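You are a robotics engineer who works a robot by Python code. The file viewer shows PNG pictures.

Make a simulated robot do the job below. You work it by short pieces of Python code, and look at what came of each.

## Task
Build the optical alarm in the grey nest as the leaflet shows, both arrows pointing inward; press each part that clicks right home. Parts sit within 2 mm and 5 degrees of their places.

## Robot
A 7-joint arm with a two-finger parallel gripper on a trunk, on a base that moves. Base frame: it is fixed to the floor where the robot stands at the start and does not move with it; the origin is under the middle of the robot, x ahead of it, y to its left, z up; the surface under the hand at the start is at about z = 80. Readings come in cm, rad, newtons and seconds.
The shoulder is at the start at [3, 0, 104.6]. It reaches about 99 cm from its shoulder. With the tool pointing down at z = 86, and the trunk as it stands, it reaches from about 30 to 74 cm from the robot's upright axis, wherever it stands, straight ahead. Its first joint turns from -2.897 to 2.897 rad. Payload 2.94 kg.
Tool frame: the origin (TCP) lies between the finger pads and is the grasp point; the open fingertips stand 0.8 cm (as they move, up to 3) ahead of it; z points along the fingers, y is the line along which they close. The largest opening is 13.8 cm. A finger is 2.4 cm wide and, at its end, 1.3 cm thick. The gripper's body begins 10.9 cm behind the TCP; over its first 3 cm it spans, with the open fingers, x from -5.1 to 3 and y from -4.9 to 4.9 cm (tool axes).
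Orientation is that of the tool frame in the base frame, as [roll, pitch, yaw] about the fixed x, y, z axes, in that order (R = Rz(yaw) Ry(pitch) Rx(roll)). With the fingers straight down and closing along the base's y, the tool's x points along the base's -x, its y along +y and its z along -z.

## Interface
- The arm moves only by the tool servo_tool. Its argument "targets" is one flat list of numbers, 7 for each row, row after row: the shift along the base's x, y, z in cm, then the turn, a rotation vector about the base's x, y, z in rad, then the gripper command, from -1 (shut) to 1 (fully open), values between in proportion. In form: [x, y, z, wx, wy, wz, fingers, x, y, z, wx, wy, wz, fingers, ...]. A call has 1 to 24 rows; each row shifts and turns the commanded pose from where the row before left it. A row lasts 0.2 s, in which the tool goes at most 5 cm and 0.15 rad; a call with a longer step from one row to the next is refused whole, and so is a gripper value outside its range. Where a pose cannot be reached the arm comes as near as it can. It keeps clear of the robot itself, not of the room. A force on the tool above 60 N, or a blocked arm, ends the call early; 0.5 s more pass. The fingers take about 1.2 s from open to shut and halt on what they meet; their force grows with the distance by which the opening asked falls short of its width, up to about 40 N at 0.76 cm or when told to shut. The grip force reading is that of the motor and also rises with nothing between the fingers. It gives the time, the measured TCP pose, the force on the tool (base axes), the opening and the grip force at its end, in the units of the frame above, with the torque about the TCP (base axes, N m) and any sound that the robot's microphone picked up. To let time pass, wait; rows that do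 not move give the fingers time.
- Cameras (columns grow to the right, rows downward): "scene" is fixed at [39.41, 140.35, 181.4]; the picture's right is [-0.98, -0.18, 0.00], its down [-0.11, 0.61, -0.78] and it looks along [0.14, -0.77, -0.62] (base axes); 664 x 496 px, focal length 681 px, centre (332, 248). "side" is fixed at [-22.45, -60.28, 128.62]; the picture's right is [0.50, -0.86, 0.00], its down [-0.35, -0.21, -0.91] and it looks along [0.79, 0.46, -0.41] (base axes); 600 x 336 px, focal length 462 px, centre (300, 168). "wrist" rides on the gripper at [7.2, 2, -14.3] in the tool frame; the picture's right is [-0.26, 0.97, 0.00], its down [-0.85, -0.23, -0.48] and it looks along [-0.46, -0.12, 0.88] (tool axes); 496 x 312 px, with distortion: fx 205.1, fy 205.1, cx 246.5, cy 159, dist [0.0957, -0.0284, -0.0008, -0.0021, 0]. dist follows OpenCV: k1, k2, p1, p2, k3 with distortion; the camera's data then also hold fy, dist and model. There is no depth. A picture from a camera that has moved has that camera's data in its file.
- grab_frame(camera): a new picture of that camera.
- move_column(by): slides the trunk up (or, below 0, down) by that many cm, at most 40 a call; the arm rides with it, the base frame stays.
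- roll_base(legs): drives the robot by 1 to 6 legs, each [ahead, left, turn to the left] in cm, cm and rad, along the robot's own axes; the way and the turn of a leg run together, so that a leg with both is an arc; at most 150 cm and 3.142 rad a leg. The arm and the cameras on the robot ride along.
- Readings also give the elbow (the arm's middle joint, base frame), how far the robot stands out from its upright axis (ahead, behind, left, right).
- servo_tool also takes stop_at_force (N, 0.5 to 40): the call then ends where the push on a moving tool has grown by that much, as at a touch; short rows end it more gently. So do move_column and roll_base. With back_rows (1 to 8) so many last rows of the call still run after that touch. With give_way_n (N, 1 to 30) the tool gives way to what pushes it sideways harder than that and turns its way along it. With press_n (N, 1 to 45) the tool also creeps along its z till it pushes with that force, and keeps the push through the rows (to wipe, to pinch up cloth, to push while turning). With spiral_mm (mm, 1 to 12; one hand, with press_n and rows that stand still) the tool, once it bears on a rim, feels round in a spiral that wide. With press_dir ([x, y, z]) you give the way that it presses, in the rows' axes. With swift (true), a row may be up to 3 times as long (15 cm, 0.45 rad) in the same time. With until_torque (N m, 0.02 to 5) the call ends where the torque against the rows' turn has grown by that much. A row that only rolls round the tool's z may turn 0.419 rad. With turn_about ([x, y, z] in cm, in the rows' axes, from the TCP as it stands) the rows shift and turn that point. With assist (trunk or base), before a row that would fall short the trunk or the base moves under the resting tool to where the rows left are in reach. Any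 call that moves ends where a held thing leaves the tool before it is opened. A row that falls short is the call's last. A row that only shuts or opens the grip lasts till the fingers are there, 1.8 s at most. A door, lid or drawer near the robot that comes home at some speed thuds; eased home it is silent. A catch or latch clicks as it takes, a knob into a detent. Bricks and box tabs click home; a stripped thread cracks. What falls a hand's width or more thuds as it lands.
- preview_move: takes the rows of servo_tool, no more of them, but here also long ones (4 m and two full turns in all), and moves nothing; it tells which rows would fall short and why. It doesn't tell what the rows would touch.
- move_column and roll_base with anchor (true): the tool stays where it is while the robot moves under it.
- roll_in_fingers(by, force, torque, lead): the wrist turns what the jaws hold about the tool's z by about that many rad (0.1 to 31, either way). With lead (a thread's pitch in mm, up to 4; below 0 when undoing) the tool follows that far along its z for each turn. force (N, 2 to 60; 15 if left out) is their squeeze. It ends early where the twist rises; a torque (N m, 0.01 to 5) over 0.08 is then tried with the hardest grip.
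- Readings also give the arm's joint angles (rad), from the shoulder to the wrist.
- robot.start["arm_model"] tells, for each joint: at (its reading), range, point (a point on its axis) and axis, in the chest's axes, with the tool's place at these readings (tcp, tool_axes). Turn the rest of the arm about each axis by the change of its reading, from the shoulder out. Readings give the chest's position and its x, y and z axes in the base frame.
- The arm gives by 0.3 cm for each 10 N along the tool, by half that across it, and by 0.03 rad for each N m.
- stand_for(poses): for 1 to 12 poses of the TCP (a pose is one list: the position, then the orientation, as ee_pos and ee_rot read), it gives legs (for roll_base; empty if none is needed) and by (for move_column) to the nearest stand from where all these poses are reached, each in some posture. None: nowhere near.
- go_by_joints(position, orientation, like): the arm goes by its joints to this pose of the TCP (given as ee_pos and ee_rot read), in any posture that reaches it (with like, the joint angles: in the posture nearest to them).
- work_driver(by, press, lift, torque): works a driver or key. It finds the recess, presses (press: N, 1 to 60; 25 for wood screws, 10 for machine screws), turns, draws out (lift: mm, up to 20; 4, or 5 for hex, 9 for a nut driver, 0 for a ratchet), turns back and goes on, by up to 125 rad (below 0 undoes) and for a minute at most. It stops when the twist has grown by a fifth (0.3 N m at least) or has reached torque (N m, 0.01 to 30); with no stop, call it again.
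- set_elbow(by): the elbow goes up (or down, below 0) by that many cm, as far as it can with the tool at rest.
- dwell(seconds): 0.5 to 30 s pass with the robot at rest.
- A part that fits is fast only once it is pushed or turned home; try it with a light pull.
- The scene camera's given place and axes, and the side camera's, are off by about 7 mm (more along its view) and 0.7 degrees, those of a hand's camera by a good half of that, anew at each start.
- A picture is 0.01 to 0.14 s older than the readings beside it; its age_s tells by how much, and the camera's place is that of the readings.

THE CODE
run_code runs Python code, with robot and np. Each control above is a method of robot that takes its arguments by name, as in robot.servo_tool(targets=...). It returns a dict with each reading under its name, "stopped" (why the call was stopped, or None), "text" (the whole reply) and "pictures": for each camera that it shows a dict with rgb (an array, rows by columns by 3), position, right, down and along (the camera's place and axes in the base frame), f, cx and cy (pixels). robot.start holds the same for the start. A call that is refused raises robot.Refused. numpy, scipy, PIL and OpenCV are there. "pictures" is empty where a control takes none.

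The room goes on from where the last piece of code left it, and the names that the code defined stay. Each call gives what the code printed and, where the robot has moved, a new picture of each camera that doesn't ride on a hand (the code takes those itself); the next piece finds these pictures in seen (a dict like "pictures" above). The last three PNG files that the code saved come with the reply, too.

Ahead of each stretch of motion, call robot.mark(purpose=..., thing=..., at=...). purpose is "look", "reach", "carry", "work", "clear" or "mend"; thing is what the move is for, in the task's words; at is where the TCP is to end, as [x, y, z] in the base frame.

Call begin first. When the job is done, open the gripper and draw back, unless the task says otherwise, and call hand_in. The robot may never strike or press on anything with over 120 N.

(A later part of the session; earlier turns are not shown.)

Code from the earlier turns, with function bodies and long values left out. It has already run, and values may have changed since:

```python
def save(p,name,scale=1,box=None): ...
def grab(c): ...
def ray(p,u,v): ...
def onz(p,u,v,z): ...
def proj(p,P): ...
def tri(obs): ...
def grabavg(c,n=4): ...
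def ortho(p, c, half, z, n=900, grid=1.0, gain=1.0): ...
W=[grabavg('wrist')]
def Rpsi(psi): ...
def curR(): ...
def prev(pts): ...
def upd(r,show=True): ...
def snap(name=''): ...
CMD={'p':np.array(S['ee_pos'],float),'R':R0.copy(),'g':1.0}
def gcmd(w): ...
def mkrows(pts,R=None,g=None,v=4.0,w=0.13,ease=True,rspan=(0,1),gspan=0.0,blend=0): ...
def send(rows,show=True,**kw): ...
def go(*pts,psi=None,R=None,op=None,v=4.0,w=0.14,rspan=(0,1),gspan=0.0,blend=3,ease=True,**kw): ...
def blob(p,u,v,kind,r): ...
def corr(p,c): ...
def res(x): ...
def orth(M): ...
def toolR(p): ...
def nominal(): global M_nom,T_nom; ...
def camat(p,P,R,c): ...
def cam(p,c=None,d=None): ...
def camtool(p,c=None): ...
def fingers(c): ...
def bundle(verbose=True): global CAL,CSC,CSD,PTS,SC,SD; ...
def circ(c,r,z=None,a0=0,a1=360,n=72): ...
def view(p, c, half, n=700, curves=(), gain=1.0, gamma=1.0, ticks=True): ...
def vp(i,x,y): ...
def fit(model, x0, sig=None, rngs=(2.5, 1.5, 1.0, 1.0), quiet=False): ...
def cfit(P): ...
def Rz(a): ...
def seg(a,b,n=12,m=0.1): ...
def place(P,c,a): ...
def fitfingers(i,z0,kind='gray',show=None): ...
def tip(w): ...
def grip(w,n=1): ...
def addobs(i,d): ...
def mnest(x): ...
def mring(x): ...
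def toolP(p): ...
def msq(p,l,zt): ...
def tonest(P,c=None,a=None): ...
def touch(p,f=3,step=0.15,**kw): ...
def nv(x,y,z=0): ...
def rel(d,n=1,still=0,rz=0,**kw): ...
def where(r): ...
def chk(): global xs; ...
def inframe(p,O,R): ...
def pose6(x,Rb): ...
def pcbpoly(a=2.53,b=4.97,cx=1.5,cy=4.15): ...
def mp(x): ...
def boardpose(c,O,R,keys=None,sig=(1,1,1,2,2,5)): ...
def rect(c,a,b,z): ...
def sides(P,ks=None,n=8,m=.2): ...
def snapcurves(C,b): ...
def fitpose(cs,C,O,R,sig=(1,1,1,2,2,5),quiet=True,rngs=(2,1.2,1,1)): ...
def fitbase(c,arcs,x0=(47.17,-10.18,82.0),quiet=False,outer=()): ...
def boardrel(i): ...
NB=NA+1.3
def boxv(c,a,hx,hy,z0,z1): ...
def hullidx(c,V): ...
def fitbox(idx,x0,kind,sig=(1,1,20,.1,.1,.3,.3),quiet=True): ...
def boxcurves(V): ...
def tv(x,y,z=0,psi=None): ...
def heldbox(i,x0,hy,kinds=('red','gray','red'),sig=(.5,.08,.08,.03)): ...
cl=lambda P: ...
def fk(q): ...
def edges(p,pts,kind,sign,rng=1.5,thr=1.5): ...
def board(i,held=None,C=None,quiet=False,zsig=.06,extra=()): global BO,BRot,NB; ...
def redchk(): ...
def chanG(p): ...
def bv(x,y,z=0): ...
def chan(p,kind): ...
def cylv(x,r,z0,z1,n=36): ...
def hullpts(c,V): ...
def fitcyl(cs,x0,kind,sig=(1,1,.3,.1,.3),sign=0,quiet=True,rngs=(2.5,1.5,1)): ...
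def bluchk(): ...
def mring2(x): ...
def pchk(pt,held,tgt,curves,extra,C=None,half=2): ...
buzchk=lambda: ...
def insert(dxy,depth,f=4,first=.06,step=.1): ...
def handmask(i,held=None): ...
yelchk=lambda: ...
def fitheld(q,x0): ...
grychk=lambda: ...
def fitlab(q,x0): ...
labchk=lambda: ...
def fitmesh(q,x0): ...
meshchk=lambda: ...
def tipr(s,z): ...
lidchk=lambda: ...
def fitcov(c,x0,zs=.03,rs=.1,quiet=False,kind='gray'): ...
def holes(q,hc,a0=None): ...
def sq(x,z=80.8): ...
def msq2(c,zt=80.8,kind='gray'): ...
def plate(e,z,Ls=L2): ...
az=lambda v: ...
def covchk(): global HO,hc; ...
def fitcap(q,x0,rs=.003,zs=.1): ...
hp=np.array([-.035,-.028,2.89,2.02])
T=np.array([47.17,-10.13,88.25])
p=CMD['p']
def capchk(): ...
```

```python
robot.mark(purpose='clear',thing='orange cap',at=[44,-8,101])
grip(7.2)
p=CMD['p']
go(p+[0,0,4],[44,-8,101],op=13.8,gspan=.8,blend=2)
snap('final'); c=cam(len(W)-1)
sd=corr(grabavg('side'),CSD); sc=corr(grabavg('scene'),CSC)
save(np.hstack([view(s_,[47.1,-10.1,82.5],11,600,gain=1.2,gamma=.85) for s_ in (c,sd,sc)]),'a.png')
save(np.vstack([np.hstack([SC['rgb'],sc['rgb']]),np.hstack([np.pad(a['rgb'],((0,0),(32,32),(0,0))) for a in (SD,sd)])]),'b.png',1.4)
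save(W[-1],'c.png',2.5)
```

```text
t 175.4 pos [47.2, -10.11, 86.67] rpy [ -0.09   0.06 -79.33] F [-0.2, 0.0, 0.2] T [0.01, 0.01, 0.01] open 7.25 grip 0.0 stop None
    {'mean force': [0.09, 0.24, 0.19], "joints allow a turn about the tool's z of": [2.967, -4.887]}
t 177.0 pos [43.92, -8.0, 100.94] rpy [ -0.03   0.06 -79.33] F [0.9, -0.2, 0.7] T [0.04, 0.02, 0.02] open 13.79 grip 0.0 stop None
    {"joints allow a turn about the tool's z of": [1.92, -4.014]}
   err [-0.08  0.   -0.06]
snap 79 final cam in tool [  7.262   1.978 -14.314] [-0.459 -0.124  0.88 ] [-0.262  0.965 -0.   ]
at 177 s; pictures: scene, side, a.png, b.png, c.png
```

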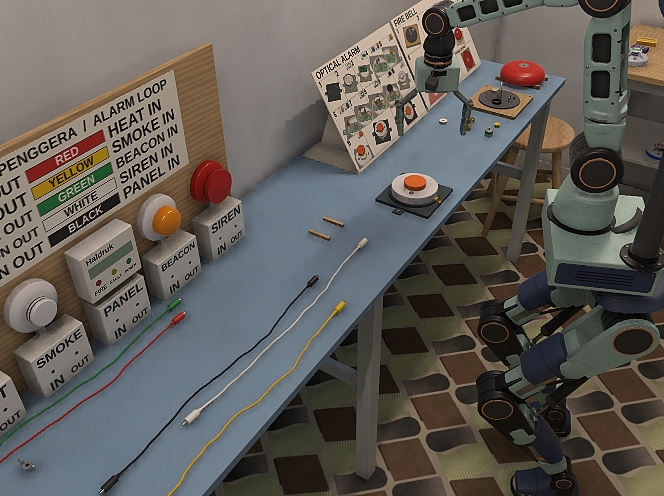

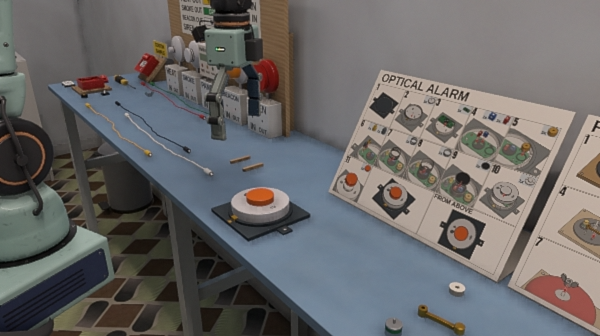

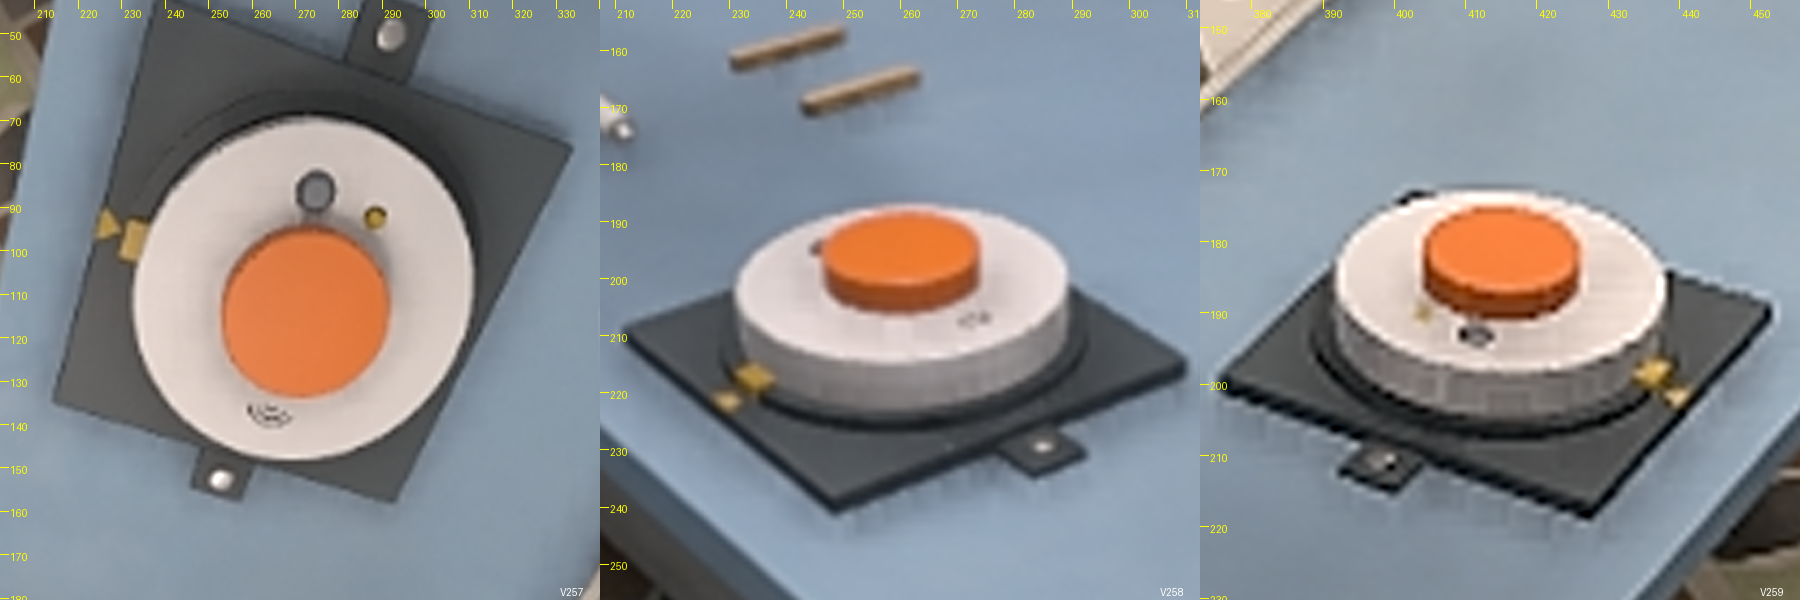

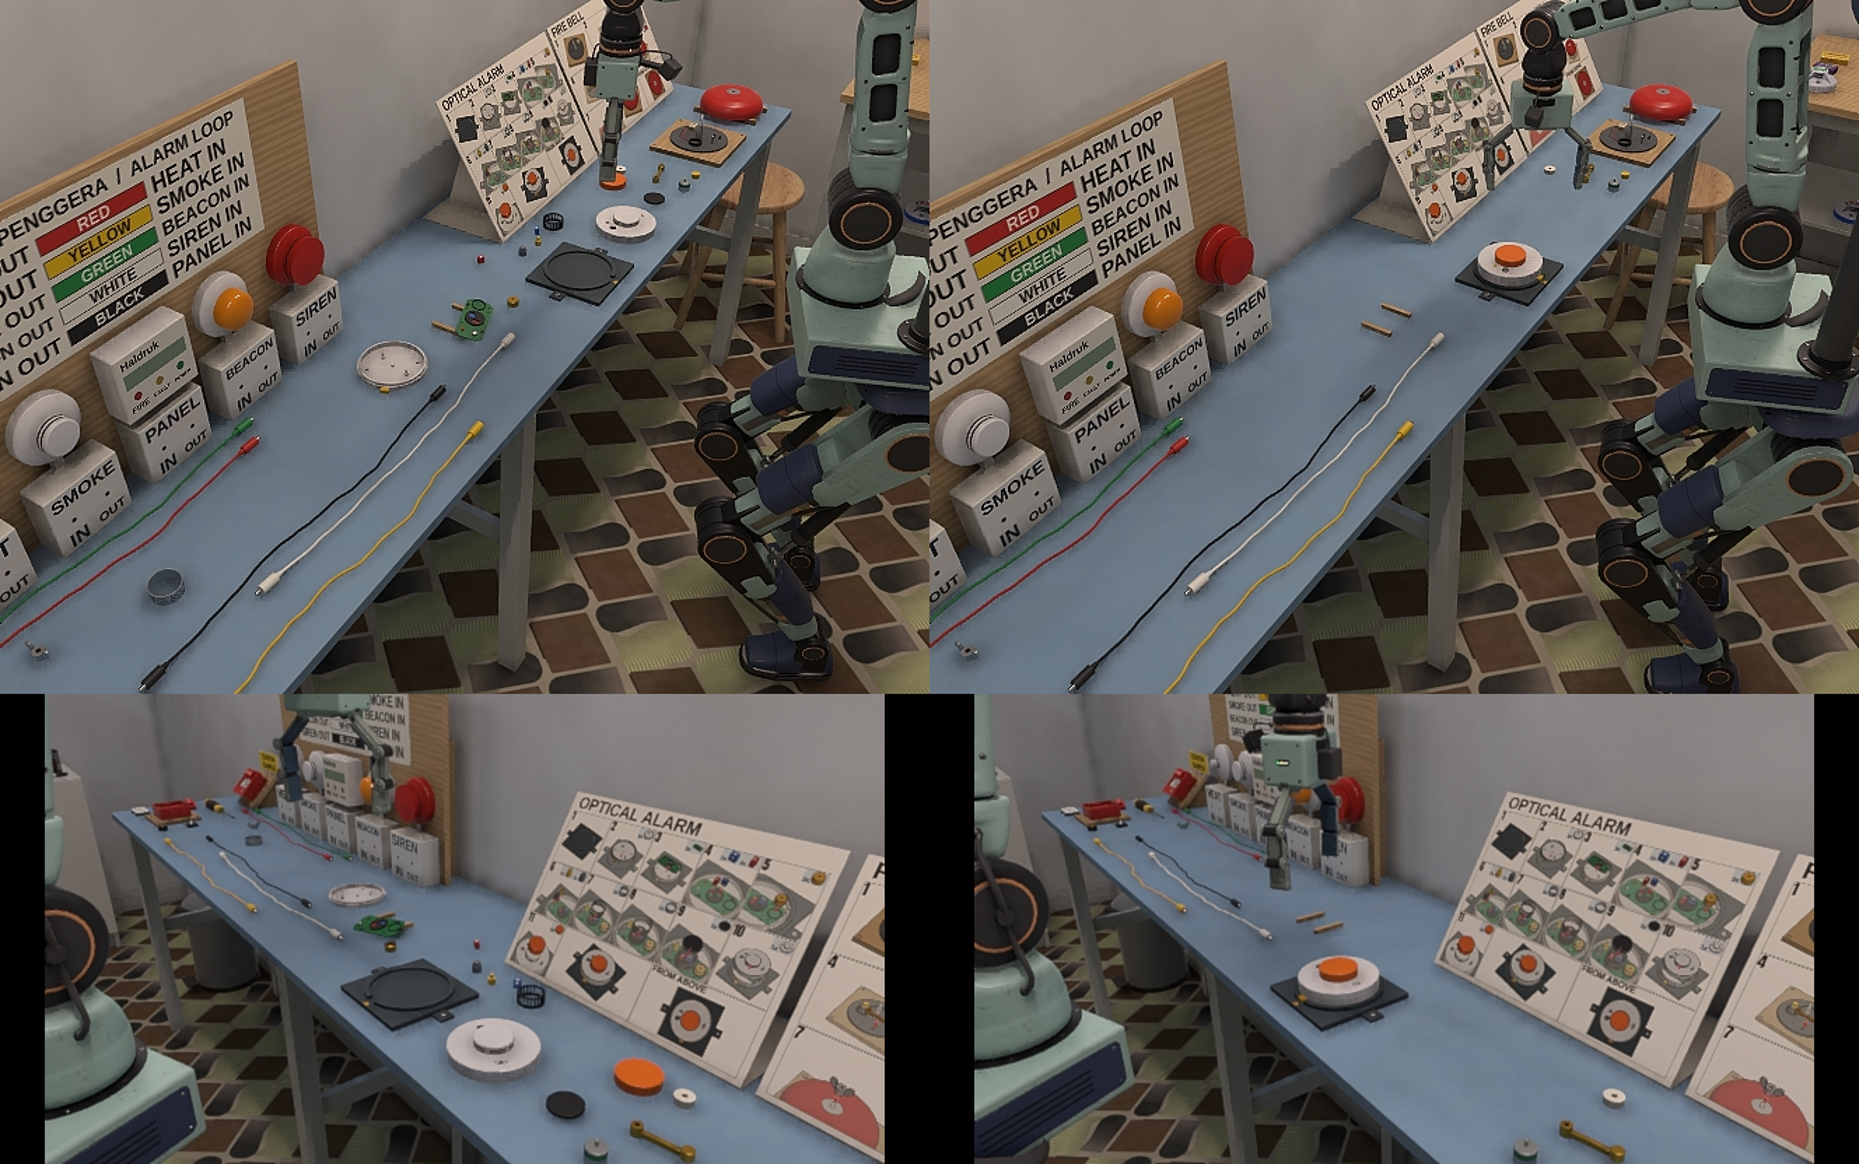

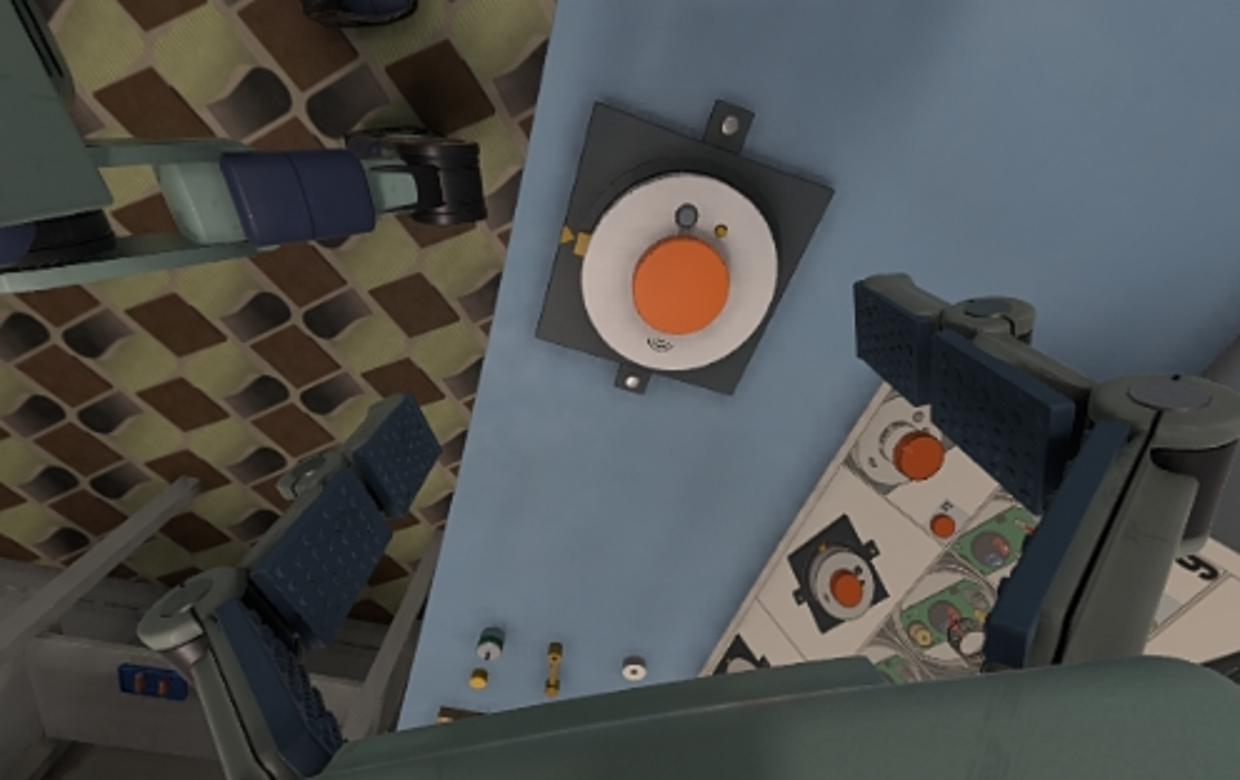

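Request:
hand_in()

```text
Handed in.
```

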